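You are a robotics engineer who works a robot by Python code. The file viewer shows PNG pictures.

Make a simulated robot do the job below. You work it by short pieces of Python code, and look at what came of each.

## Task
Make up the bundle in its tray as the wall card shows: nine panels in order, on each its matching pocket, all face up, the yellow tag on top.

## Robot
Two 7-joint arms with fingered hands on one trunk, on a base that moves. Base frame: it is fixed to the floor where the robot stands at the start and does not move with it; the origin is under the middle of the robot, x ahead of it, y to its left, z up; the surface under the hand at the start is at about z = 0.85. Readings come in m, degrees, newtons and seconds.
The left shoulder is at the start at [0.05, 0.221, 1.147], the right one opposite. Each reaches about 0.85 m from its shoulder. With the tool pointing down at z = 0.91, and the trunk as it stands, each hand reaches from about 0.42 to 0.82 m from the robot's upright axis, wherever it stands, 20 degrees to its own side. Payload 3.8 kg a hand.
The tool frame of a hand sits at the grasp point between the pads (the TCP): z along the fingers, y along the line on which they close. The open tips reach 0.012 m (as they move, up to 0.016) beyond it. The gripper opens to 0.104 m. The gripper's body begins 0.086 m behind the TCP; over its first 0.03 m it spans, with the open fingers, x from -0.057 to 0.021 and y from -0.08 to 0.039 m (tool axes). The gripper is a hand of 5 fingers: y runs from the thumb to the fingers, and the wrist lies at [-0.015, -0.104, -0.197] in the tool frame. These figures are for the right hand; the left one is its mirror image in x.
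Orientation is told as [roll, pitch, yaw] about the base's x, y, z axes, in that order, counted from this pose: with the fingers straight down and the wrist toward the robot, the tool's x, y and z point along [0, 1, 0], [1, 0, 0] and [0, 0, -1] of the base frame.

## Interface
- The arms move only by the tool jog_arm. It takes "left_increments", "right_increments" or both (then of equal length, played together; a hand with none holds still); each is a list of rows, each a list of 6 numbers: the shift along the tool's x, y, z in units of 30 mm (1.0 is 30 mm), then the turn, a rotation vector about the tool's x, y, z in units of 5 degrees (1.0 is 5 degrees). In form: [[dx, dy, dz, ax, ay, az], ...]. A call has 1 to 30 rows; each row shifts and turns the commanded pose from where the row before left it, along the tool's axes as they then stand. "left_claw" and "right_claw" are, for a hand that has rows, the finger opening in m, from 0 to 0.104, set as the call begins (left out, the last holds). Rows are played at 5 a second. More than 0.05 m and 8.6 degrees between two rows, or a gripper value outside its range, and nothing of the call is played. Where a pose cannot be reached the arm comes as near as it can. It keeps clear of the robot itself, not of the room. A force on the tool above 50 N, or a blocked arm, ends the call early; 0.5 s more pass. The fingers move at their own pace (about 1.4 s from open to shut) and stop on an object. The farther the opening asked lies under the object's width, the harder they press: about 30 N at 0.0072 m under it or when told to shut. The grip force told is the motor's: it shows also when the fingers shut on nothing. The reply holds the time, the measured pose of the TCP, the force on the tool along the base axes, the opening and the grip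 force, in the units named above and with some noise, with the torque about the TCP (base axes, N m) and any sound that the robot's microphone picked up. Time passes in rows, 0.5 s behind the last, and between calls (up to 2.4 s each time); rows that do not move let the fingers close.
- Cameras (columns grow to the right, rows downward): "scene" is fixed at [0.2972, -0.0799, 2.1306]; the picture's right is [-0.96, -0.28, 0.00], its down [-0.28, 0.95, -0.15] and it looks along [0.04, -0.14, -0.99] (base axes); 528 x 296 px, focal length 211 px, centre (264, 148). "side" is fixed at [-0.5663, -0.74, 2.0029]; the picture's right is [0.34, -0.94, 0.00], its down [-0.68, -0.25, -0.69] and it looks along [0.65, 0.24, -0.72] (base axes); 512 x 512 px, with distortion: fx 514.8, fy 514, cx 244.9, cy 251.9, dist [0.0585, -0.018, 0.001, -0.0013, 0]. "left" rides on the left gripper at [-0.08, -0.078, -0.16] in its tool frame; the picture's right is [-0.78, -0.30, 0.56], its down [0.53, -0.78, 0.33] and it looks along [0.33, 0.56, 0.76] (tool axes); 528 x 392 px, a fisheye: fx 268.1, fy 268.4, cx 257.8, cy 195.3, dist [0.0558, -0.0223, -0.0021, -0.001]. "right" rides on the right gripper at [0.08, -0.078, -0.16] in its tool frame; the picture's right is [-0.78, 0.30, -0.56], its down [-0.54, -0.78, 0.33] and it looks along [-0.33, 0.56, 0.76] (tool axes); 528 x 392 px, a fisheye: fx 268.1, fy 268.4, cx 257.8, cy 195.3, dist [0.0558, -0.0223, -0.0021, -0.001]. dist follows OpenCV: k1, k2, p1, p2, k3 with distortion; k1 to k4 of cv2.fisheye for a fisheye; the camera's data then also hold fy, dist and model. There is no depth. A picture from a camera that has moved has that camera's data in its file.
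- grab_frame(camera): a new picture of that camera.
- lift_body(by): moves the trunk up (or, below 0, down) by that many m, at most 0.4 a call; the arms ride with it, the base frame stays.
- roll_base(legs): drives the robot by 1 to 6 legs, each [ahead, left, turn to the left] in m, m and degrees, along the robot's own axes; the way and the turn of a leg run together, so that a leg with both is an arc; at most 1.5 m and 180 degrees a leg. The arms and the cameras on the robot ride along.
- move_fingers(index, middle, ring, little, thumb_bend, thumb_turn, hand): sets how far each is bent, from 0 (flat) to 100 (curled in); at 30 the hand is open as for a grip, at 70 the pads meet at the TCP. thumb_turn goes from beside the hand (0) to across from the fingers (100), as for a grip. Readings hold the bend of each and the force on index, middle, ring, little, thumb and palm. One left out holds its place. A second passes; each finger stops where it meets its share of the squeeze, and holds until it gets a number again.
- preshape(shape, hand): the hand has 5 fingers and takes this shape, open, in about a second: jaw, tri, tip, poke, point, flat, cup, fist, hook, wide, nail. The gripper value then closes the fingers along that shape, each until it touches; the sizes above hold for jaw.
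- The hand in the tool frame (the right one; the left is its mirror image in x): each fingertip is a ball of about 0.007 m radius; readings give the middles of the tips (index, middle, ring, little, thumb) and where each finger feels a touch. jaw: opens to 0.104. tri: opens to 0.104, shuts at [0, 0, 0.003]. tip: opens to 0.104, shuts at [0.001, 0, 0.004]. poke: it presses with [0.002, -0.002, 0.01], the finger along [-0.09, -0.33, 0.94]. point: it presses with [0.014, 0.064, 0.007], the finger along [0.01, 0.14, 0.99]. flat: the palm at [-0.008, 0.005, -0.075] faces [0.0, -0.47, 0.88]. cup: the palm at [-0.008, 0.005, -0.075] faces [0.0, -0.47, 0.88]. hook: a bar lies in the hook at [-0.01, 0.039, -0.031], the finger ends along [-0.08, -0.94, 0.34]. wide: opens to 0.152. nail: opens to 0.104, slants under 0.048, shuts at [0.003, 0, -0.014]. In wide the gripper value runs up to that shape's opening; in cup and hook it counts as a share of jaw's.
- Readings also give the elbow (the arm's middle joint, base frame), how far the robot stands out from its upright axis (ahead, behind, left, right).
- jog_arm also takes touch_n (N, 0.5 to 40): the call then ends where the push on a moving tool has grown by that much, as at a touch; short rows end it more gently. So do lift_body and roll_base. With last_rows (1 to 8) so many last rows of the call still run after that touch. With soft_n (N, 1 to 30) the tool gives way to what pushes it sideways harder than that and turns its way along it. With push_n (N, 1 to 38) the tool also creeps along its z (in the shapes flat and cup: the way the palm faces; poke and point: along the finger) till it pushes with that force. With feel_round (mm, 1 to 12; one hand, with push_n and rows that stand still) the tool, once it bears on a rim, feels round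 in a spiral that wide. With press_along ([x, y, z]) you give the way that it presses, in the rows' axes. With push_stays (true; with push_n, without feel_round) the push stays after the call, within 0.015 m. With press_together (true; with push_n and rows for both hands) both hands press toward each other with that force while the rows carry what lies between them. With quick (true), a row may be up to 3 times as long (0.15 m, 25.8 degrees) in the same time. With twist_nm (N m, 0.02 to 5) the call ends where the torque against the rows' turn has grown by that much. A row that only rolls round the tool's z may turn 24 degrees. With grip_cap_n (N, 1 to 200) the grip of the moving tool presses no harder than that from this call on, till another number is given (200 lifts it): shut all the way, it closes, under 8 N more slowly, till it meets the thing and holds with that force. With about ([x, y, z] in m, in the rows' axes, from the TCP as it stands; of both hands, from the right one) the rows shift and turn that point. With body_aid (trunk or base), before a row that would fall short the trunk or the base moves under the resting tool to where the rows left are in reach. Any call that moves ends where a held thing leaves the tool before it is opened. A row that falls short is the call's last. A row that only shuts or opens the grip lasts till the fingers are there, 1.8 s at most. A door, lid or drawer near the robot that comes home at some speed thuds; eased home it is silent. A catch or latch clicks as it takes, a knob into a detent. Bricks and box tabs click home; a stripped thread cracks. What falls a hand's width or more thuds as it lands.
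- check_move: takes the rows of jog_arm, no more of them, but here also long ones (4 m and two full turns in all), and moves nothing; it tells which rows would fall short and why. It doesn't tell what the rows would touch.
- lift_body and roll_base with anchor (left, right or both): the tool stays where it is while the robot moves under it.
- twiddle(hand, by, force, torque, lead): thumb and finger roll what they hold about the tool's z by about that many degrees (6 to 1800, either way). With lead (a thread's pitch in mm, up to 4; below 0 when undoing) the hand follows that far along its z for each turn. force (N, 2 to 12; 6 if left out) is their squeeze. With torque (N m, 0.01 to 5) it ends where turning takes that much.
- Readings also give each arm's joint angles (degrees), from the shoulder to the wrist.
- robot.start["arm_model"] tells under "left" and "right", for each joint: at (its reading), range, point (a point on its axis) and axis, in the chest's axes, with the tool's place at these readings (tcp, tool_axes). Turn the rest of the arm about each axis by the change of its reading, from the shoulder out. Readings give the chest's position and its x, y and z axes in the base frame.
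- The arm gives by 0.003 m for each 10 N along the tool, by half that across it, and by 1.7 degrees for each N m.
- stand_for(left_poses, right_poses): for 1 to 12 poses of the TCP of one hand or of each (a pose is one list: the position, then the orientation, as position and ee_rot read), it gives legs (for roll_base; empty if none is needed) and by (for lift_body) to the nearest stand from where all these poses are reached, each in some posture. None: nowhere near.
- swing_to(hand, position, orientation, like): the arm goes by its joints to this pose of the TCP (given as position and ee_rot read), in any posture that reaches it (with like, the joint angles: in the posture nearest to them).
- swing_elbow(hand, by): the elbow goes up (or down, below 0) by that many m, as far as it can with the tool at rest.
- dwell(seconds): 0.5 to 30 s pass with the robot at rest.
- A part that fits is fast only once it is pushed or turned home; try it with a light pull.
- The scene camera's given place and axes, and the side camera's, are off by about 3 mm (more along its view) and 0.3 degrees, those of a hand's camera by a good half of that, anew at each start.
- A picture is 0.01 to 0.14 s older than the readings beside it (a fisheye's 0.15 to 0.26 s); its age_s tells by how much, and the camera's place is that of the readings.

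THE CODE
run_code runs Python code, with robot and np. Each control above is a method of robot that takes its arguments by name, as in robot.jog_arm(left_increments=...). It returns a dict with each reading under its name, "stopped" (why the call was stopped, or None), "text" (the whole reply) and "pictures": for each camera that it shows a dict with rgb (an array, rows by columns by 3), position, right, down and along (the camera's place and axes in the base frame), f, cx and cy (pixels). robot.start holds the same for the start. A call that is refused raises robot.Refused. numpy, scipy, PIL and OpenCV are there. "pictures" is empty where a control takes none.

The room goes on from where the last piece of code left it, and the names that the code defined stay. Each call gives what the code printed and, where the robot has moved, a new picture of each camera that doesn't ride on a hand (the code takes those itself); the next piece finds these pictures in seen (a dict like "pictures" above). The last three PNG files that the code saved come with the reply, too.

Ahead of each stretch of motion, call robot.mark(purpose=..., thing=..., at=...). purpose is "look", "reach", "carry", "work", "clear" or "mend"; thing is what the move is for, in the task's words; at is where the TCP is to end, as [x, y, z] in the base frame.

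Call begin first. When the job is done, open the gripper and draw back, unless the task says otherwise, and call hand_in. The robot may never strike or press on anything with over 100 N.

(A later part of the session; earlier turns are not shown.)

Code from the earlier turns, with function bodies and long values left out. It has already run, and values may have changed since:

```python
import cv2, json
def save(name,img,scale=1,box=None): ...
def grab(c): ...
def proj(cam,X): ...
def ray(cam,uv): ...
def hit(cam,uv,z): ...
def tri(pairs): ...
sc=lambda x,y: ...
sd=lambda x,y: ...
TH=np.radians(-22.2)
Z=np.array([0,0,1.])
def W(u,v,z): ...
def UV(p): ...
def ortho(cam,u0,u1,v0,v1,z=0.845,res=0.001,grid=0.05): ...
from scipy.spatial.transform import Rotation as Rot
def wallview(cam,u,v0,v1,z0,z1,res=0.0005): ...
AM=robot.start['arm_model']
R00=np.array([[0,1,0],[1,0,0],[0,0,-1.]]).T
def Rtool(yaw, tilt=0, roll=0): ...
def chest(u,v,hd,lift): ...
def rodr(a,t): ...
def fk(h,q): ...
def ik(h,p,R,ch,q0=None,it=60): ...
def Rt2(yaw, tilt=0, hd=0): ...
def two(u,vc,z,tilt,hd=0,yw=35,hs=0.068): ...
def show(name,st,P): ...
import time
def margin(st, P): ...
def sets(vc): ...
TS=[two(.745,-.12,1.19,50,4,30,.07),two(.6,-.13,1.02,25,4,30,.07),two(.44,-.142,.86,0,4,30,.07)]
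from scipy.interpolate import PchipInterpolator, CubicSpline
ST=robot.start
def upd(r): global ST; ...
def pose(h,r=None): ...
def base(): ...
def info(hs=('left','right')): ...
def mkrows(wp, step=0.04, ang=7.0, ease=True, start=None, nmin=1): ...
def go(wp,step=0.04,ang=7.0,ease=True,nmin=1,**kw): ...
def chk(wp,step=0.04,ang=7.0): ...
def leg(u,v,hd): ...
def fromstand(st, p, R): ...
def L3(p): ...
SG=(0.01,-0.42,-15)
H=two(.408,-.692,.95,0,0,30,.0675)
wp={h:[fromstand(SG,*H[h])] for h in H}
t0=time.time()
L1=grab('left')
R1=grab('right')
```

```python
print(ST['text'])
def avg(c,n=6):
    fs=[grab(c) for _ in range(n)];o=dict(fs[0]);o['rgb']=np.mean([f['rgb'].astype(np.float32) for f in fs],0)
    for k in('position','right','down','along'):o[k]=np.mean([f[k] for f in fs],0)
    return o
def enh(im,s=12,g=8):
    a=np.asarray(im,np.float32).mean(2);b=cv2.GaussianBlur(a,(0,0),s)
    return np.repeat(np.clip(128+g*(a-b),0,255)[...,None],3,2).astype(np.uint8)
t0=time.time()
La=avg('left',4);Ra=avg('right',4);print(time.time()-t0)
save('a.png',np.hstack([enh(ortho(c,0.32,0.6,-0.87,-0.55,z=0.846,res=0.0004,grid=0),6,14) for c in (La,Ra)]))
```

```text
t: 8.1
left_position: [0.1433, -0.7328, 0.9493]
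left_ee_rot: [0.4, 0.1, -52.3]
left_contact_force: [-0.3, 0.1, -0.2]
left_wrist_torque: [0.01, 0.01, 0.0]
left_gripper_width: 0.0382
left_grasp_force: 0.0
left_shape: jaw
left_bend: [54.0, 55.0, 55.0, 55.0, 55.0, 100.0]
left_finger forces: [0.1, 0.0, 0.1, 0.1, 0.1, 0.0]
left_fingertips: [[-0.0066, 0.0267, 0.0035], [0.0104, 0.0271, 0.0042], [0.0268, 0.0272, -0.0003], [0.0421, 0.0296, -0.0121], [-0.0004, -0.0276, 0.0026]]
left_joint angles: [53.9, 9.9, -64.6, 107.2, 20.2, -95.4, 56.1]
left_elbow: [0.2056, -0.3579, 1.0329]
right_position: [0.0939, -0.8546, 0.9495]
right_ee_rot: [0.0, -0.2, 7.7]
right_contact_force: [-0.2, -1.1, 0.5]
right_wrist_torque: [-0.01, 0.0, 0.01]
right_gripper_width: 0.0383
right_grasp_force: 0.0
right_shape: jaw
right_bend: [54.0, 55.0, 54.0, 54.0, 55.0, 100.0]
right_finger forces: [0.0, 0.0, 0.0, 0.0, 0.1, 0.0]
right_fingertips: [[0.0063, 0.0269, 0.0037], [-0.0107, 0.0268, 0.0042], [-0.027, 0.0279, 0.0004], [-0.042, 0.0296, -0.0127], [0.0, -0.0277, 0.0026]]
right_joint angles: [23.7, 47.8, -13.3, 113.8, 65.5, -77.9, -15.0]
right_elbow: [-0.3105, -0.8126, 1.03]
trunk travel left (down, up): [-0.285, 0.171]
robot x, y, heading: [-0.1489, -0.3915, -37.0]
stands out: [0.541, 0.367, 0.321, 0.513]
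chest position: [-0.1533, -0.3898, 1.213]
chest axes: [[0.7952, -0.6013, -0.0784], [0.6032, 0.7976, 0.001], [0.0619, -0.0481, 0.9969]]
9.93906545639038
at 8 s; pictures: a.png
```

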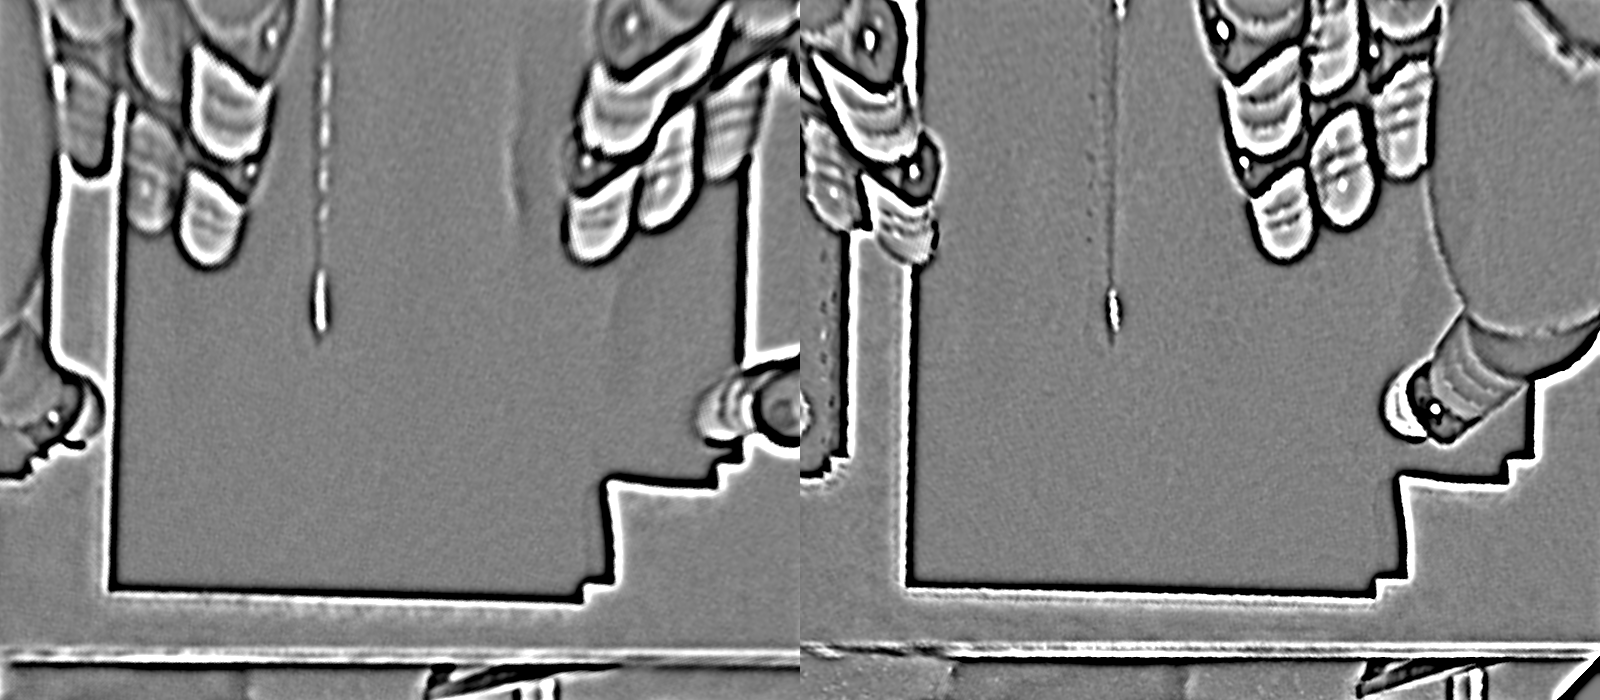

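```python
def still(n,hs=('left','right')): return {h+'_increments':[[0]*6]*n for h in hs}
PK={'left':(W(.408,-.629,.872),Rtool(-30,1.4)),'right':(W(.405,-.758,.872),Rtool(30,1.4))}
robot.mark(purpose='reach',thing='green panel',at=L3(W(.407,-.693,.857)))
t0=time.time()
go({h:[PK[h]] for h in PK},step=0.03);info()
go({h:[(PK[h][0]-0.022*Z,PK[h][1])] for h in PK},step=0.002,ease=False,touch_n=1.5);info()
print(time.time()-t0)
```

```text
t 9.5 base [ 1.00e-02 -4.18e-01 -1.48e+01] chest [-0.1533, -0.3893, 1.2138] [0.7953, -0.6012, -0.0785]
left uvz [ 0.4068 -0.6277  0.8718] rot [ -0.2  -1.2 -30.1] F [-0.5, -0.9, -0.3] w 0.0382 g 0.0 ff [0.1, 0.1, 0.0, 0.0, 0.0, 0.0] q [ 47  12 -70 103  12 -85  59] el [ 0.31 -0.24  1.  ]
right uvz [ 0.4054 -0.7576  0.872 ] rot [-0.2 -1.4 29.8] F [-0.1, -0.3, -0.5] w 0.0383 g 0.1 ff [0.1, 0.0, 0.0, 0.1, 0.0, 0.0] q [ 14  46 -14 110  62 -67 -21] el [-0.01 -0.86  1.01]
STOPPED: stopped in row 6 (left hand): the force on the tool changed by as much as was asked; the commanded pose now lies on the row's line, as far along as the tool got
t 11.2 base [ 1.00e-02 -4.18e-01 -1.48e+01] chest [-0.1533, -0.3893, 1.2137] [0.7953, -0.6011, -0.0784]
left uvz [ 0.4075 -0.6286  0.8631] rot [ -0.3  -1.2 -30.1] F [-0.3, -0.9, 1.1] w 0.0383 g 0.0 ff [0.1, 0.0, 0.0, 0.1, 0.0, 0.0] q [ 47  12 -70 102  12 -84  59] el [ 0.31 -0.24  1.  ]
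right uvz [ 0.4059 -0.759   0.8655] rot [-0.2 -1.3 29.8] F [0.1, 0.0, 1.0] w 0.0396 g 0.0 ff [0.0, 0.1, 0.0, 0.0, 0.1, 0.1] q [ 14  46 -14 109  62 -66 -22] el [-0.01 -0.86  1.01]
10.229578256607056
at 11 s; pictures: scene, side
```

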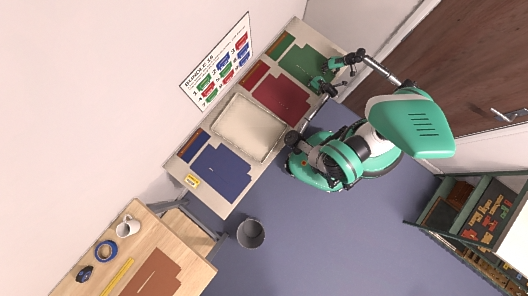

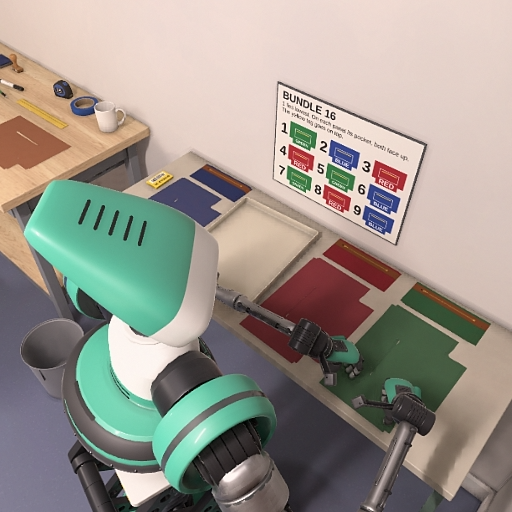

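```python
print(ST['text'])
def hands(name='a.png',s=1.7):
    global Lc,Rc
    Lc=grab('left');Rc=grab('right')
    save(name,np.hstack([Lc['rgb'],Rc['rgb']]),s)
hands()
save('b.png',np.hstack([ortho(c,0.32,0.6,-0.87,-0.55,z=0.85,res=0.0004,grid=0.02) for c in (Lc,Rc)]))
```

```text
t: 11.2
left_position: [0.1398, -0.736, 0.8631]
left_ee_rot: [-0.3, -1.2, -52.3]
left_contact_force: [-0.3, -0.9, 1.1]
left_wrist_torque: [-0.01, -0.01, 0.02]
left_gripper_width: 0.0383
left_grasp_force: 0.0
left_shape: jaw
left_bend: [54.0, 55.0, 55.0, 55.0, 55.0, 100.0]
left_finger forces: [0.1, 0.0, 0.0, 0.1, 0.0, 0.0]
left_fingertips: [[-0.0066, 0.0267, 0.0035], [0.0104, 0.0271, 0.0042], [0.0268, 0.0272, -0.0003], [0.0421, 0.0296, -0.0121], [-0.0004, -0.0276, 0.0026]]
left_joint angles: [46.9, 11.6, -70.1, 101.8, 12.0, -83.5, 58.7]
left_elbow: [0.1958, -0.3354, 1.0015]
right_position: [0.089, -0.8561, 0.8655]
right_ee_rot: [-0.2, -1.3, 7.6]
right_contact_force: [0.1, 0.0, 1.0]
right_wrist_torque: [-0.01, -0.01, 0.03]
right_gripper_width: 0.0396
right_grasp_force: 0.0
right_shape: jaw
right_bend: [54.0, 55.0, 54.0, 54.0, 55.0, 100.0]
right_finger forces: [0.0, 0.1, 0.0, 0.0, 0.1, 0.1]
right_fingertips: [[0.0063, 0.0269, 0.0037], [-0.0107, 0.0268, 0.0042], [-0.027, 0.0279, 0.0004], [-0.042, 0.0296, -0.0127], [0.0, -0.0277, 0.0026]]
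right_joint angles: [13.9, 46.2, -14.5, 109.3, 61.9, -66.0, -22.1]
right_elbow: [-0.3302, -0.7915, 1.0083]
left joints allow a turn about the tool's z of: [160.0, -60.0]
right joints allow a turn about the tool's z of: [140.0, -170.0]
trunk travel left (down, up): [-0.285, 0.171]
robot x, y, heading: [-0.1487, -0.3913, -37.0]
stands out: [0.536, 0.367, 0.321, 0.505]
chest position: [-0.1533, -0.3893, 1.2137]
chest axes: [[0.7953, -0.6011, -0.0784], [0.603, 0.7977, 0.0], [0.0626, -0.0473, 0.9969]]
stopped in row 6 (left hand): the force on the tool changed by as much as was asked; the commanded pose now lies on the row's line, as far along as the tool got
at 11 s; pictures: a.png, b.png
```

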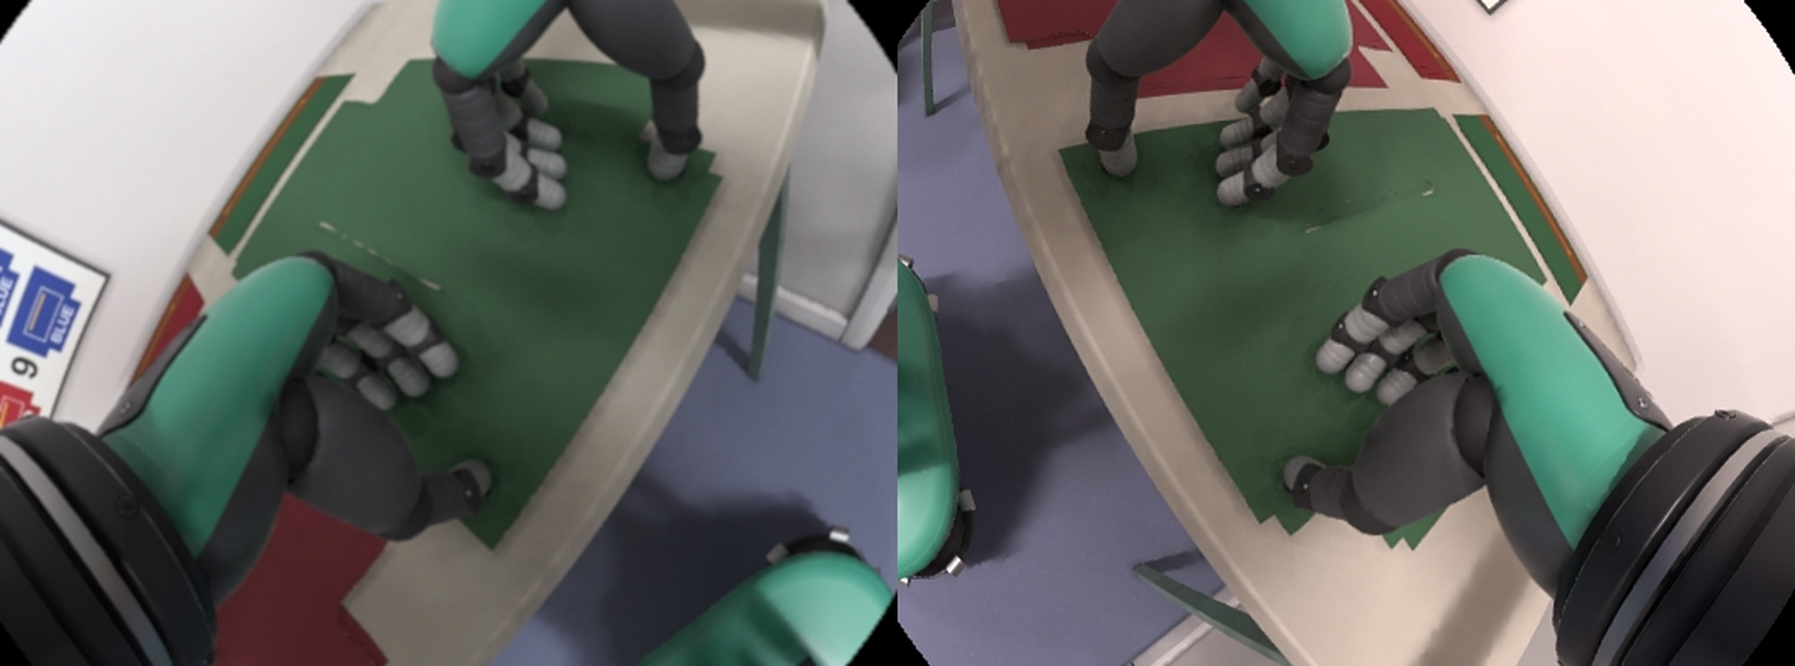

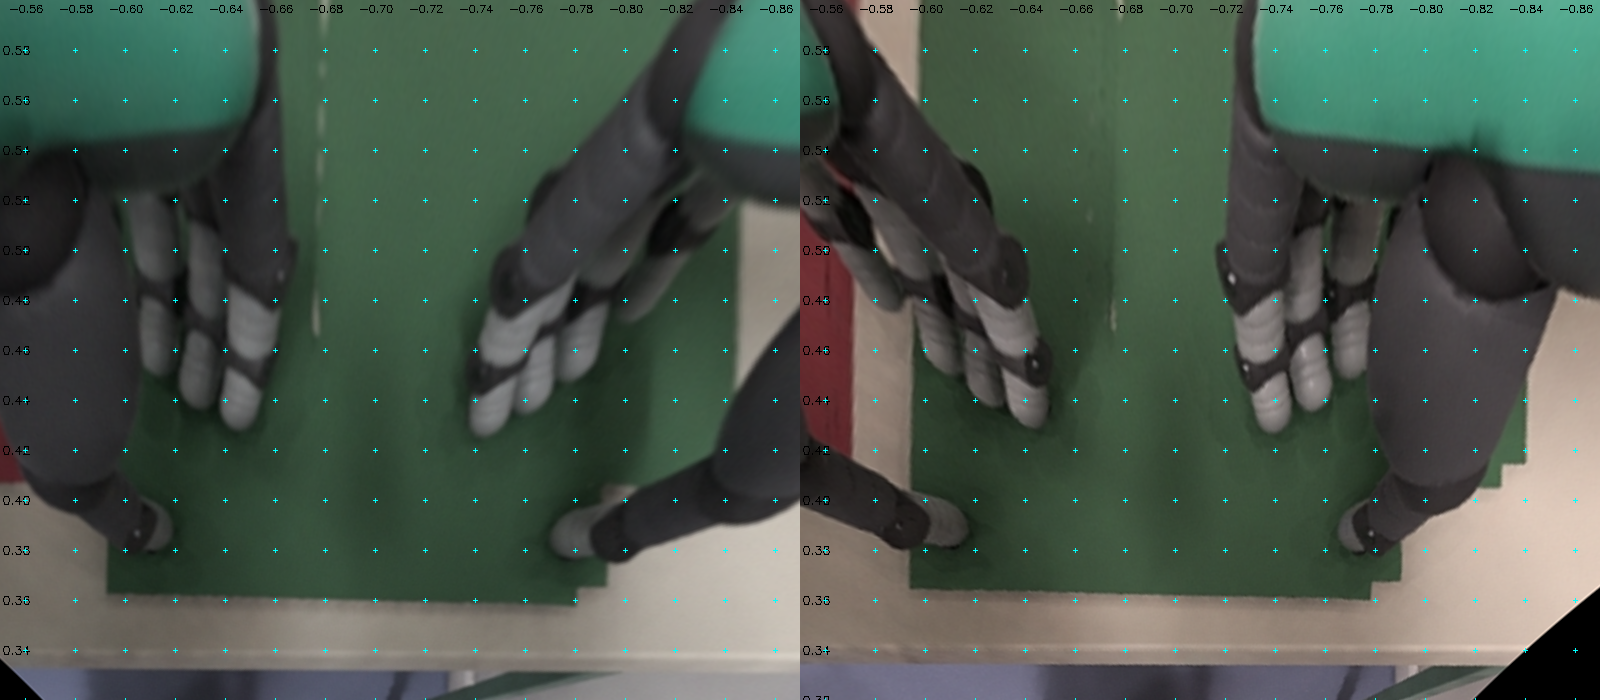

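```python
upd(robot.jog_arm(**still(7),push_n=2));info();print(ST['text'])
```

```text
t 12.9 base [ 1.00e-02 -4.18e-01 -1.48e+01] chest [-0.1534, -0.389, 1.2138] [0.7953, -0.6012, -0.0781]
left uvz [ 0.4076 -0.6286  0.8628] rot [ -0.3  -1.3 -30.1] F [-0.6, -0.5, 2.5] w 0.0401 g 0.1 ff [0.0, 0.0, 0.0, 0.0, 0.0, 0.0] q [ 47  12 -70 102  12 -83  59] el [ 0.31 -0.24  1.  ]
right uvz [ 0.4054 -0.7587  0.8649] rot [-0.3 -1.3 29.8] F [0.9, 0.9, 1.8] w 0.0388 g 0.2 ff [0.0, 0.0, 0.1, 0.0, 0.1, 0.0] q [ 14  46 -14 109  62 -66 -22] el [-0.01 -0.86  1.01]
t: 12.9
left_position: [0.1399, -0.736, 0.8628]
left_ee_rot: [-0.3, -1.3, -52.3]
left_contact_force: [-0.6, -0.5, 2.5]
left_mean force: [-0.07, -0.18, 1.63]
left_wrist_torque: [0.07, 0.09, -0.01]
left_gripper_width: 0.0401
left_grasp_force: 0.1
left_shape: jaw
left_bend: [54.0, 55.0, 55.0, 55.0, 54.0, 100.0]
left_finger forces: [0.0, 0.0, 0.0, 0.0, 0.0, 0.0]
left_fingertips: [[-0.0066, 0.0267, 0.0035], [0.0104, 0.0271, 0.0042], [0.0268, 0.0272, -0.0003], [0.0421, 0.0296, -0.0121], [-0.0004, -0.0276, 0.0026]]
left_joint angles: [46.9, 11.6, -70.1, 101.7, 12.0, -83.4, 58.7]
left_elbow: [0.1958, -0.3354, 1.0015]
right_position: [0.0887, -0.8556, 0.8649]
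right_ee_rot: [-0.3, -1.3, 7.6]
right_contact_force: [0.9, 0.9, 1.8]
right_mean force: [0.3, 0.51, 2.13]
right_wrist_torque: [0.01, 0.04, 0.0]
right_gripper_width: 0.0388
right_grasp_force: 0.2
right_shape: jaw
right_bend: [54.0, 55.0, 54.0, 54.0, 56.0, 100.0]
right_finger forces: [0.0, 0.0, 0.1, 0.0, 0.1, 0.0]
right_fingertips: [[0.0063, 0.0269, 0.0037], [-0.0107, 0.0268, 0.0042], [-0.027, 0.0279, 0.0004], [-0.042, 0.0296, -0.0127], [0.0002, -0.0269, 0.0029]]
right_joint angles: [13.8, 46.3, -14.5, 109.3, 62.0, -66.0, -22.1]
right_elbow: [-0.3302, -0.7915, 1.0083]
left joints allow a turn about the tool's z of: [160.0, -60.0]
right joints allow a turn about the tool's z of: [140.0, -170.0]
trunk travel left (down, up): [-0.285, 0.171]
robot x, y, heading: [-0.1487, -0.3912, -37.0]
stands out: [0.536, 0.367, 0.321, 0.505]
chest position: [-0.1534, -0.389, 1.2138]
chest axes: [[0.7953, -0.6012, -0.0781], [0.603, 0.7977, -0.0001], [0.0624, -0.047, 0.9969]]
at 13 s; pictures: scene, side
```

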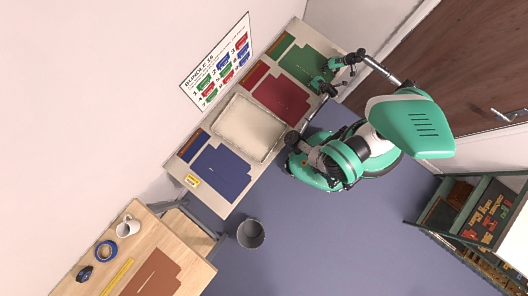

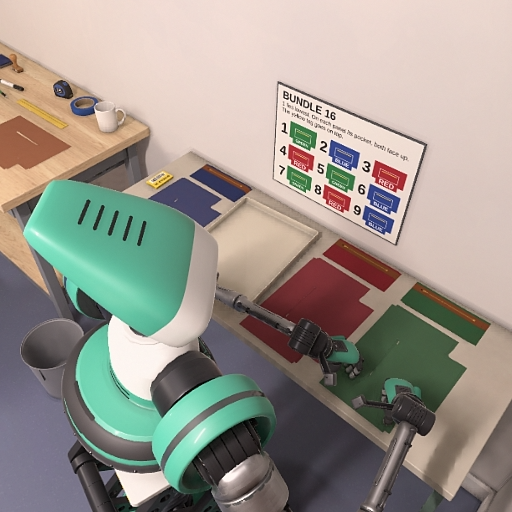

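```python
def sample(n=6,hs=('left','right')):
    rs=[robot.grab_frame(camera='scene') for _ in range(n)]
    out={}
    for h in hs:
        F=np.array([r[h+'_contact_force'] for r in rs]);T=np.array([r[h+'_wrist_torque'] for r in rs]);P=np.array([r[h+'_position'] for r in rs])
        p,R=pose(h);Ft=R.T@F.mean(0);Tt=R.T@T.mean(0)
        print(h,'F tool',np.round(Ft,2),'T tool',np.round(Tt,3),'sd',np.round(F.std(0),2),np.round(T.std(0),3),'uvz',np.round(UV(P.mean(0)),4),'load y',round(Tt[0]/Ft[2],3))
        out[h]=(Ft,Tt,P.mean(0))
    return out,rs
t0=time.time();o,rs=sample(8);print(time.time()-t0,[r['t'] for r in rs])
```

```text
Traceback (most recent call last):
  File "code14", line 11, in <module>
    t0=time.time();o,rs=sample(8);print(time.time()-t0,[r['t'] for r in rs])
                        ~~~~~~^^^
  File "code14", line 6, in sample
    F=np.array([r[h+'_contact_force'] for r in rs]);T=np.array([r[h+'_wrist_torque'] for r in rs]);P=np.array([r[h+'_position'] for r in rs])
                ~^^^^^^^^^^^^^^^^^^^^
KeyError: 'left_contact_force'
at 13 s; pictures: none, as the robot has not moved
```

```python
def load(hs=('left','right')):
    for h in hs:
        p,R=pose(h);F=np.array(ST.get(h+'_mean force',ST[h+'_contact_force']));Ft=R.T@F;Tt=R.T@np.array(ST[h+'_wrist_torque'])
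        print(h,'Ftool',np.round(Ft,2),'Ttool',np.round(Tt,3),'load y %.3f'%(Tt[0]/Ft[2]),'tips',ST[h+'_fingertips'][:2],ST[h+'_fingertips'][4])
# + about tool x moves +y toward +z (fingers go down)
rows=[[0,0,0,0.15,0,0]]*2+[[0]*6]*3
upd(robot.jog_arm(left_increments=rows,right_increments=rows,push_n=2));info();load()
```

```text
t 14.2 base [ 1.00e-02 -4.19e-01 -1.48e+01] chest [-0.1534, -0.3893, 1.2138] [0.7953, -0.6012, -0.0783]
left uvz [ 0.4078 -0.6284  0.8626] rot [  0.1  -0.2 -30.1] F [-0.3, -0.7, 1.0] w 0.041 g 0.1 ff [0.1, 0.1, 0.1, 0.0, 0.0, 0.0] q [ 47  11 -70 101  13 -84  58] el [ 0.3  -0.24  1.  ]
right uvz [ 0.4056 -0.758   0.8636] rot [-0.2  0.  29.9] F [-0.9, -0.3, 3.3] w 0.0409 g 0.1 ff [0.0, 0.0, 0.1, 0.0, 0.0, 0.1] q [ 15  46 -15 109  61 -67 -21] el [-0.   -0.86  1.01]
left Ftool [-0.42  0.3  -1.6 ] Ttool [ 0.028 -0.004  0.02 ] load y -0.018 tips [[-0.0055, 0.0256, 0.0031], [0.0104, 0.0271, 0.0042]] [-0.0004, -0.0276, 0.0026]
right Ftool [ 0.18  0.19 -1.31] Ttool [ 0.112 -0.005 -0.02 ] load y -0.085 tips [[0.0063, 0.0269, 0.0037], [-0.0107, 0.0268, 0.0042]] [-0.0003, -0.0287, 0.0028]
at 14 s; pictures: scene, side
```

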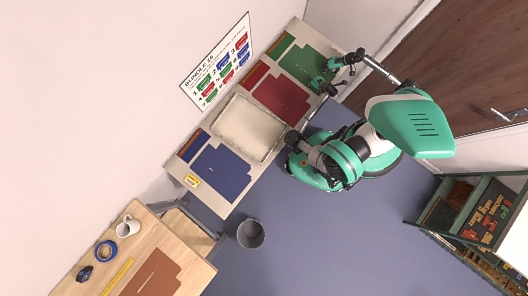

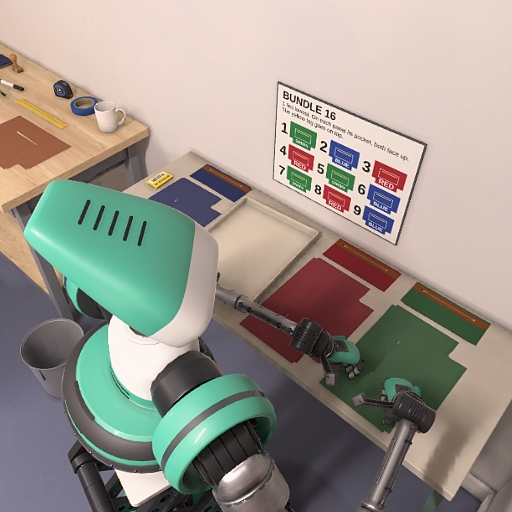

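```python
rows=[[0,0,0,0.2,0,0]]*2+[[0]*6]*3
upd(robot.jog_arm(left_increments=rows,right_increments=rows,push_n=2));info();load()
```

```text
t 15.6 base [ 1.00e-02 -4.19e-01 -1.48e+01] chest [-0.1536, -0.3889, 1.2138] [0.7953, -0.6012, -0.078]
left uvz [ 0.4078 -0.6285  0.8649] rot [ -0.2   1.8 -30.1] F [0.1, 0.3, 1.9] w 0.0392 g 0.1 ff [0.0, 0.0, 0.0, 0.0, 0.0, 0.0] q [ 48  10 -69 100  15 -85  57] el [ 0.31 -0.24  1.01]
right uvz [ 0.4047 -0.7579  0.8646] rot [-0.1  1.8 29.9] F [0.7, 0.2, 3.3] w 0.04 g 0.1 ff [0.0, 0.0, 0.1, 0.0, 0.0, 0.1] q [ 17  46 -17 108  60 -69 -20] el [ 0.01 -0.86  1.01]
left Ftool [ 1.02  0.1  -3.31] Ttool [-0.054 -0.029 -0.009] load y 0.016 tips [[-0.0062, 0.0268, 0.004], [0.0104, 0.0271, 0.0042]] [-0.0004, -0.0276, 0.0026]
right Ftool [-0.03 -0.15 -2.66] Ttool [-0.102  0.007  0.01 ] load y 0.038 tips [[0.0063, 0.0269, 0.0037], [-0.0107, 0.0268, 0.0042]] [0.0002, -0.0283, 0.0035]
at 16 s; pictures: scene, side
```

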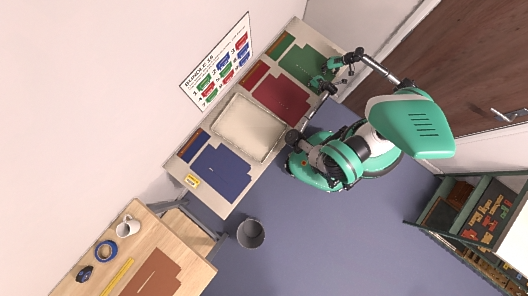

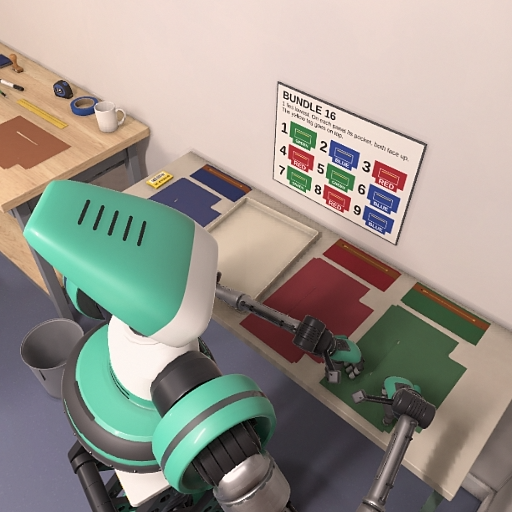

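```python
robot.mark(purpose='work',thing='green panel',at=L3(W(.407,-.693,.863)))
rl=[[0,0,0,-0.3,0,0]]+[[0]*6]*3;rr=[[0,0,0,-0.22,0,0]]+[[0]*6]*3
upd(robot.jog_arm(left_increments=rl,right_increments=rr,push_n=2));info();load()
t0=time.time()
upd(robot.jog_arm(**still(1),left_claw=0,right_claw=0,push_n=2));info();load();print(time.time()-t0)
hands()
```

```text
t 16.6 base [ 1.00e-02 -4.19e-01 -1.48e+01] chest [-0.1535, -0.3892, 1.2138] [0.7953, -0.6012, -0.0782]
left uvz [ 0.4074 -0.628   0.8639] rot [ -0.1   0.6 -30.1] F [-0.1, -0.2, 1.8] w 0.04 g 0.1 ff [0.1, 0.0, 0.0, 0.0, 0.1, 0.1] q [ 47  11 -69 101  14 -85  58] el [ 0.3  -0.24  1.  ]
right uvz [ 0.4047 -0.7581  0.8646] rot [-0.1  0.8 29.9] F [0.6, 0.2, 3.0] w 0.0392 g 0.1 ff [0.0, 0.0, 0.1, 0.0, 0.0, 0.0] q [ 16  46 -16 109  61 -68 -21] el [ 0.   -0.86  1.01]
left Ftool [ 0.09 -0.01 -1.74] Ttool [-0.086 -0.003  0.03 ] load y 0.049 tips [[-0.0062, 0.0268, 0.004], [0.0104, 0.0271, 0.0042]] [-0.0004, -0.0276, 0.0026]
right Ftool [-0.68 -0.75 -2.46] Ttool [-0.102  0.007  0.02 ] load y 0.041 tips [[0.0073, 0.0273, 0.0038], [-0.0107, 0.0268, 0.0042]] [0.0002, -0.0283, 0.0035]
t 18.7 base [ 1.00e-02 -4.18e-01 -1.48e+01] chest [-0.1535, -0.3891, 1.2137] [0.7953, -0.6012, -0.0782]
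left uvz [ 0.4074 -0.6287  0.8641] rot [ -0.1   0.7 -30.1] F [-0.3, -1.3, 0.6] w 0.0003 g 12.2 ff [0.0, 0.1, 0.1, 0.1, 0.0, 0.0] q [ 47  11 -69 101  14 -85  58] el [ 0.3  -0.24  1.  ]
right uvz [ 0.406  -0.7592  0.8637] rot [ 0.   1.1 29.9] F [-0.8, 0.1, 2.0] w 0.0001 g 30.5 ff [0.0, 0.1, 0.1, 0.0, 0.0, 0.0] q [ 16  46 -16 109  61 -68 -21] el [ 0.   -0.86  1.01]
left Ftool [-1.03  0.84 -0.61] Ttool [-0.028  0.003 -0.01 ] load y 0.046 tips [[-0.0068, 0.0021, 0.0047], [0.0109, -0.0007, 0.0045]] [0.0007, -0.0068, 0.0055]
right Ftool [ 0.21 -0.82 -1.98] Ttool [-0.007 -0.021  0.01 ] load y 0.004 tips [[0.0048, 0.0032, 0.0039], [-0.0106, 0.0018, 0.0034]] [-0.0007, -0.0019, 0.0039]
18.261793613433838
at 19 s; pictures: scene, side, a.png
```

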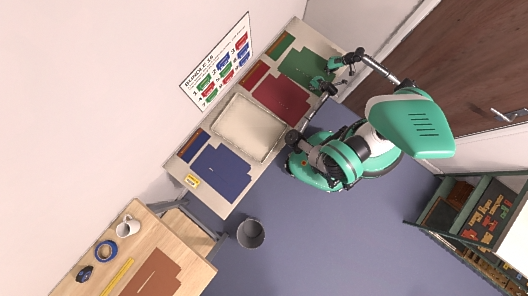

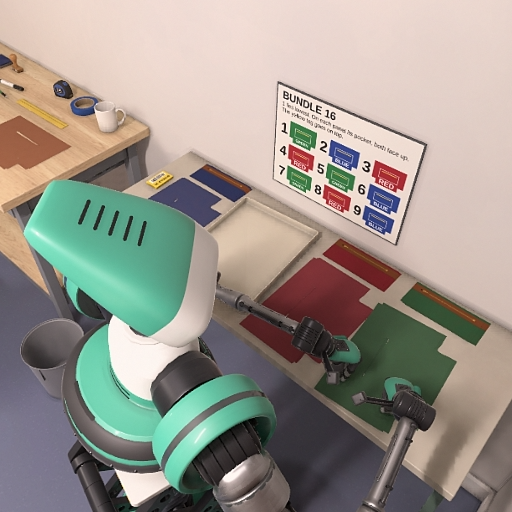

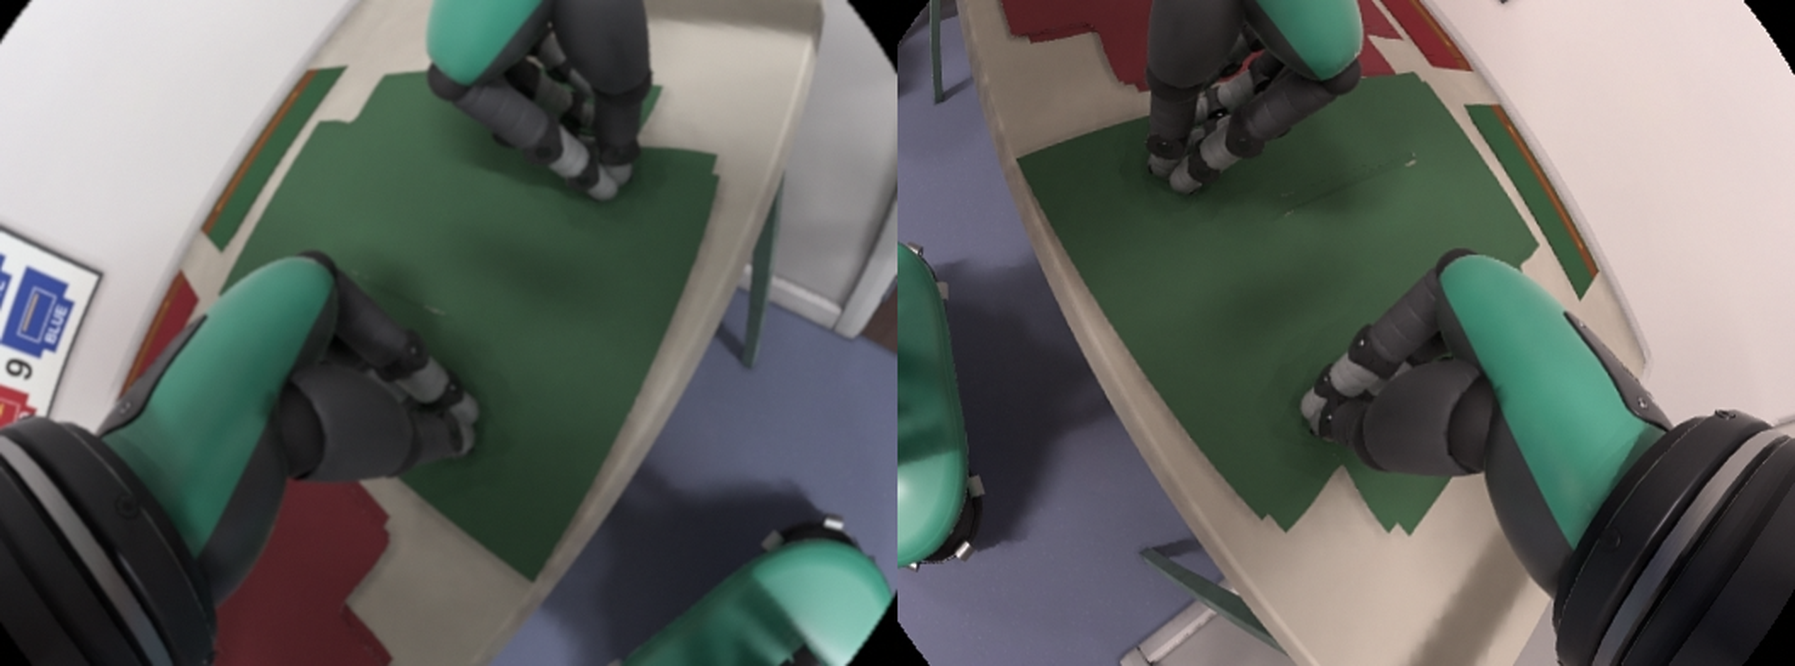

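```python
save('a.png',np.hstack([ortho(c,0.30,0.86,-0.89,-0.53,z=0.852,res=0.0006,grid=0.02) for c in (Lc,Rc,seen['side'])]))
print(ST['text'])
```

```text
t: 18.7
left_position: [0.1397, -0.736, 0.8641]
left_ee_rot: [-0.1, 0.7, -52.3]
left_contact_force: [-0.3, -1.3, 0.6]
left_wrist_torque: [-0.02, -0.02, 0.01]
left_gripper_width: 0.0003
left_grasp_force: 12.2
left_shape: jaw
left_bend: [70.0, 71.0, 72.0, 72.0, 32.0, 100.0]
left_finger forces: [0.0, 0.1, 0.1, 0.1, 0.0, 0.0]
left_fingertips: [[-0.0068, 0.0021, 0.0047], [0.0109, -0.0007, 0.0045], [0.0273, -0.0001, 0.0013], [0.0432, 0.0023, -0.0125], [0.0007, -0.0068, 0.0055]]
left_joint angles: [47.3, 10.7, -69.3, 100.6, 13.9, -84.6, 57.5]
left_elbow: [0.1908, -0.3394, 1.0027]
right_position: [0.0891, -0.8563, 0.8637]
right_ee_rot: [0.0, 1.1, 7.7]
right_contact_force: [-0.8, 0.1, 2.0]
right_wrist_torque: [-0.02, -0.01, -0.01]
right_gripper_width: 0.0001
right_grasp_force: 30.5
right_shape: jaw
right_bend: [70.0, 71.0, 72.0, 72.0, 70.0, 100.0]
right_finger forces: [0.0, 0.1, 0.1, 0.0, 0.0, 0.0]
right_fingertips: [[0.0048, 0.0032, 0.0039], [-0.0106, 0.0018, 0.0034], [-0.0264, -0.0008, 0.001], [-0.0419, 0.0023, -0.0116], [-0.0007, -0.0019, 0.0039]]
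right_joint angles: [16.0, 46.0, -16.2, 108.6, 60.9, -68.5, -20.8]
right_elbow: [-0.323, -0.7923, 1.0083]
left joints allow a turn about the tool's z of: [150.0, -60.0]
right joints allow a turn about the tool's z of: [140.0, -170.0]
trunk travel left (down, up): [-0.285, 0.171]
robot x, y, heading: [-0.1488, -0.3912, -37.0]
stands out: [0.528, 0.367, 0.321, 0.504]
chest position: [-0.1535, -0.3891, 1.2137]
chest axes: [[0.7953, -0.6012, -0.0782], [0.603, 0.7977, 0.0001], [0.0623, -0.0472, 0.9969]]
at 19 s; pictures: a.png
```

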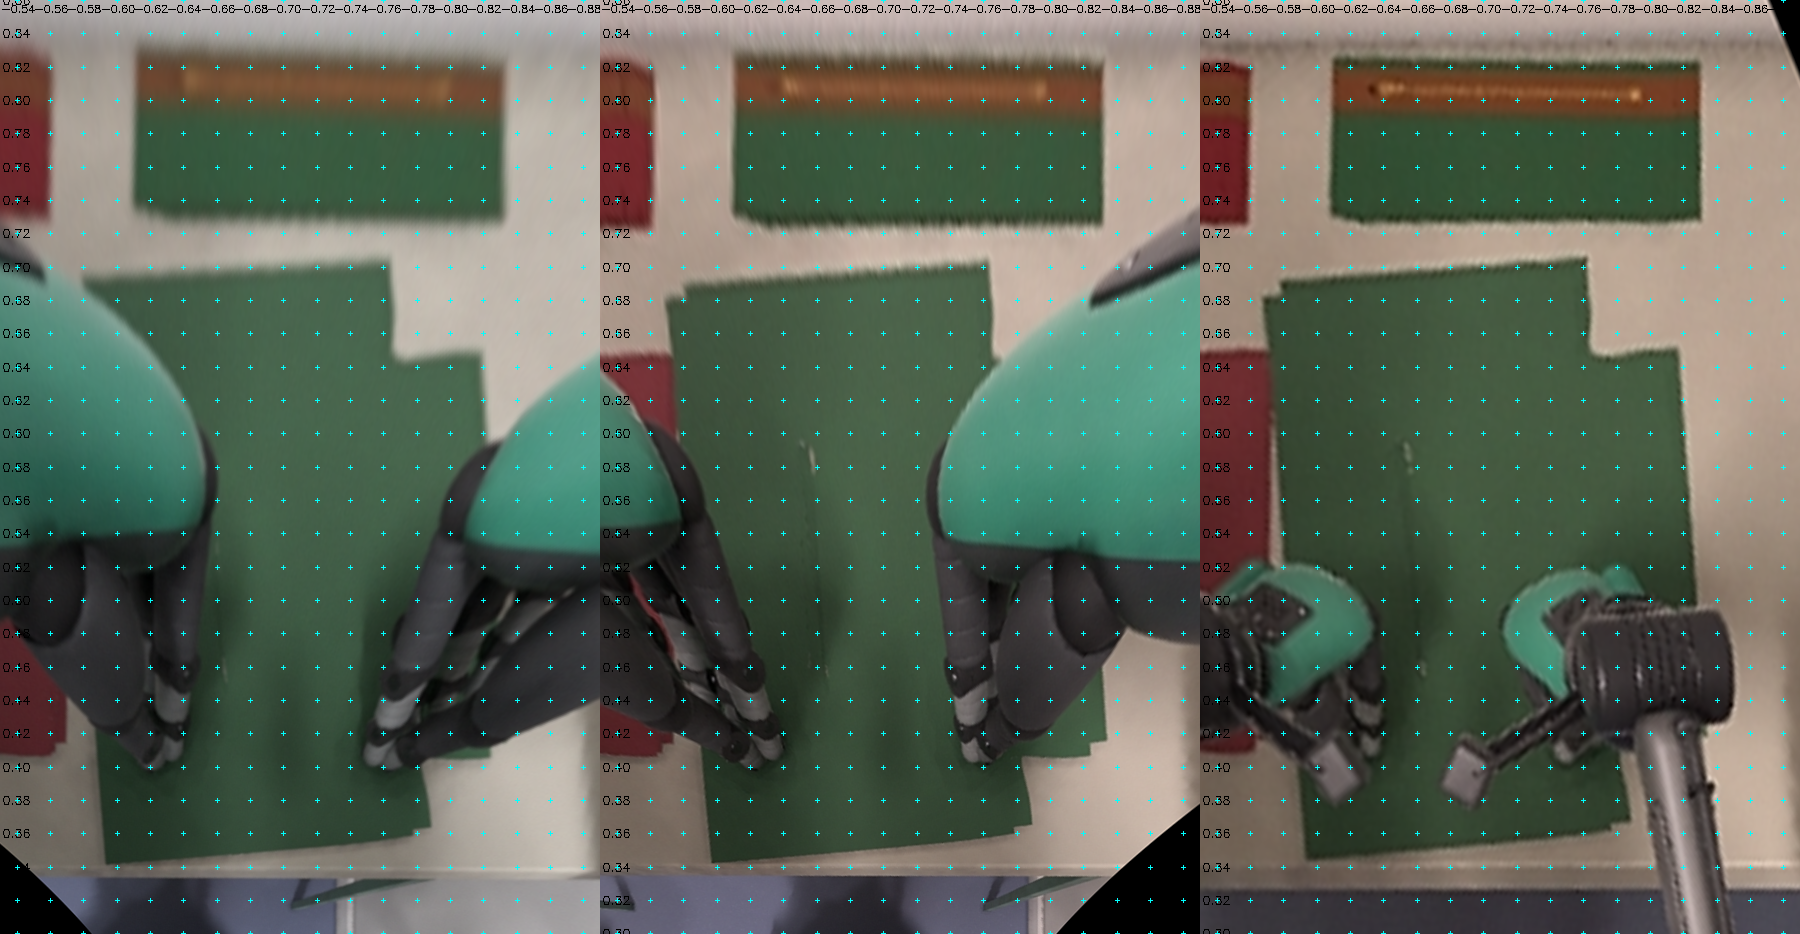

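```python
robot.mark(purpose='mend',thing='green panel',at=L3(W(.407,-.693,.863)))
t0=time.time()
upd(robot.jog_arm(**still(1),left_claw=0.04,right_claw=0.04,push_n=2));info();load();print(time.time()-t0)
hands()
save('b.png',np.hstack([ortho(c,0.30,0.86,-0.89,-0.53,z=0.852,res=0.0006,grid=0.02) for c in (Lc,Rc)]))
```

```text
t 20.7 base [ 1.00e-02 -4.18e-01 -1.48e+01] chest [-0.1533, -0.3889, 1.2138] [0.7953, -0.6011, -0.0782]
left uvz [ 0.4086 -0.6296  0.8642] rot [ -0.2   0.5 -30.1] F [-0.3, 0.0, 1.5] w 0.0405 g 0.0 ff [0.0, 0.0, 0.0, 0.0, 0.0, 0.0] q [ 47  11 -69 101  14 -84  58] el [ 0.3  -0.24  1.  ]
right uvz [ 0.4053 -0.7586  0.8629] rot [-0.  1. 30.] F [0.2, -1.8, 3.2] w 0.0431 g 0.1 ff [0.1, 0.0, 0.0, 0.1, 0.0, 0.1] q [ 16  46 -16 109  61 -68 -21] el [ 0.   -0.86  1.01]
left Ftool [-0.24 -0.2  -1.5 ] Ttool [-0.056  0.007 -0.02 ] load y 0.038 tips [[-0.0061, 0.0288, 0.0044], [0.0105, 0.0304, 0.004]] [-0.0003, -0.021, 0.0017]
right Ftool [-1.81 -0.1  -3.2 ] Ttool [-0.032  0.016  0.04 ] load y 0.010 tips [[0.0056, 0.0286, 0.0037], [-0.0115, 0.0308, 0.0044]] [0.0001, -0.0276, 0.0034]
10.606158256530762
at 21 s; pictures: scene, side, a.png, b.png
```

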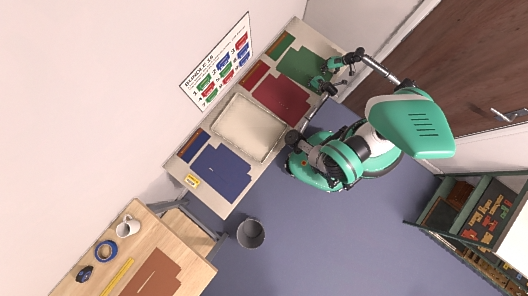

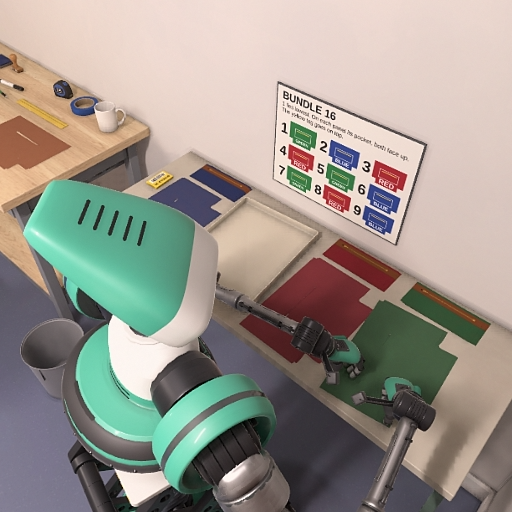

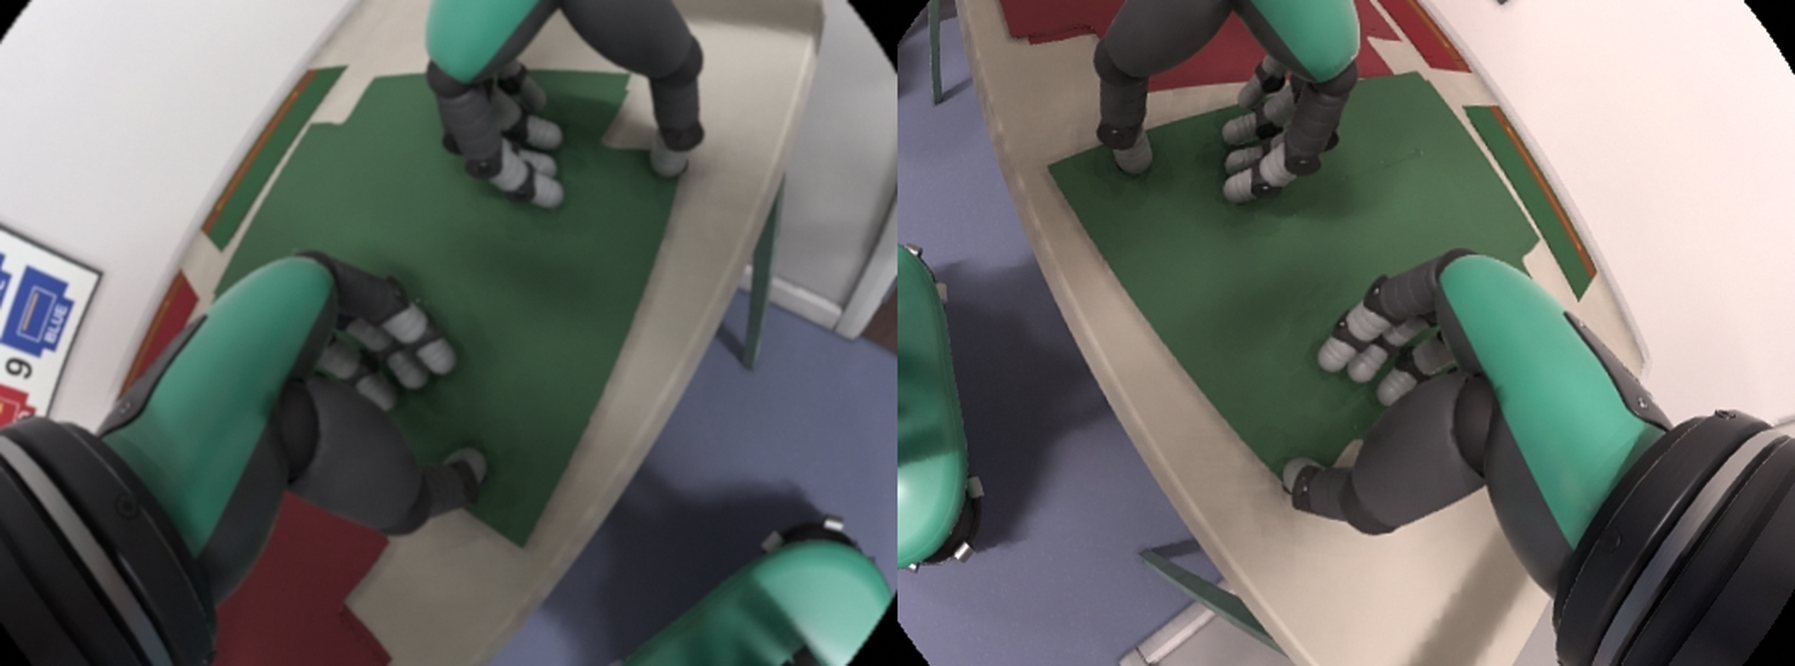

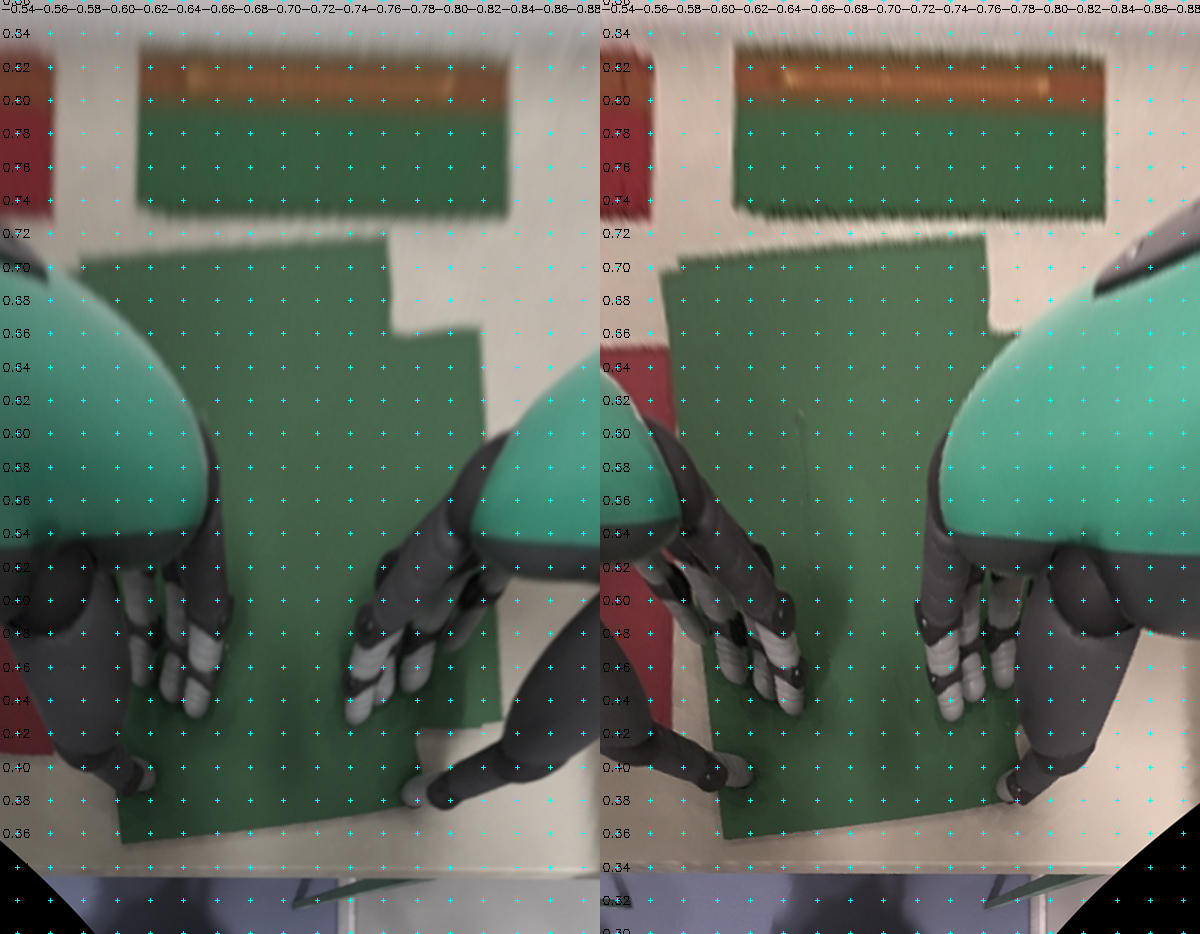

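```python
robot.mark(purpose='mend',thing='green panel',at=L3(W(.437,-.697,.864)))
pl,Rl=pose('left');pr,Rr=pose('right')
go({'left':[(pl+0.02*Z,Rl)],'right':[(pr+0.02*Z,Rr)]},step=0.012,ease=False)
Rp=Rtool(6,-0.2)
go({'left':[(W(.41,-.55,.91),Rtool(-35,5)),(W(.42,-.47,.92),Rtool(-40,10))],'right':[(W(.42,-.735,.888),Rtool(20,0)),(W(.437,-.697,.869),Rp)]},step=0.03,right_claw=0.09);info()
upd(robot.jog_arm(**still(7,['right']),push_n=3));info(['right']);load(['right'])
hands()
```

```text
t 23.8 base [ 1.00e-02 -4.19e-01 -1.48e+01] chest [-0.1533, -0.3893, 1.2139] [0.7953, -0.6012, -0.0784]
left uvz [ 0.4202 -0.4677  0.921 ] rot [  0.1 -10.1 -39.8] F [0.8, 0.2, 0.8] w 0.0407 g 0.1 ff [0.0, 0.1, 0.0, 0.0, 0.0, 0.1] q [ 39  50 -59 135  21 -69  50] el [ 0.28 -0.05  1.05]
right uvz [ 0.4381 -0.6974  0.8667] rot [-0.1  0.   6.2] F [-0.7, 0.0, -0.2] w 0.0913 g 0.2 ff [0.1, 0.0, 0.1, 0.1, 0.0, 0.1] q [ 19  35 -24 114  31 -73  14] el [ 0.03 -0.81  0.98]
t 25.4 base [ 1.00e-02 -4.18e-01 -1.48e+01] chest [-0.1534, -0.3889, 1.2139] [0.7953, -0.6012, -0.078]
right uvz [ 0.438  -0.6984  0.864 ] rot [-0.4 -0.2  6.5] F [0.6, 0.0, 3.4] w 0.0913 g 0.0 ff [0.0, 0.0, 0.1, 0.0, 0.0, 0.0] q [ 18  35 -24 114  31 -72  14] el [ 0.03 -0.82  0.98]
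right Ftool [-0.17 -0.   -0.98] Ttool [-0.107 -0.011 -0.009] load y 0.109 tips [[0.0075, 0.0519, 0.0038], [-0.0111, 0.0522, 0.0041]] [-0.0004, -0.053, 0.0026]
at 25 s; pictures: scene, side, a.png
```

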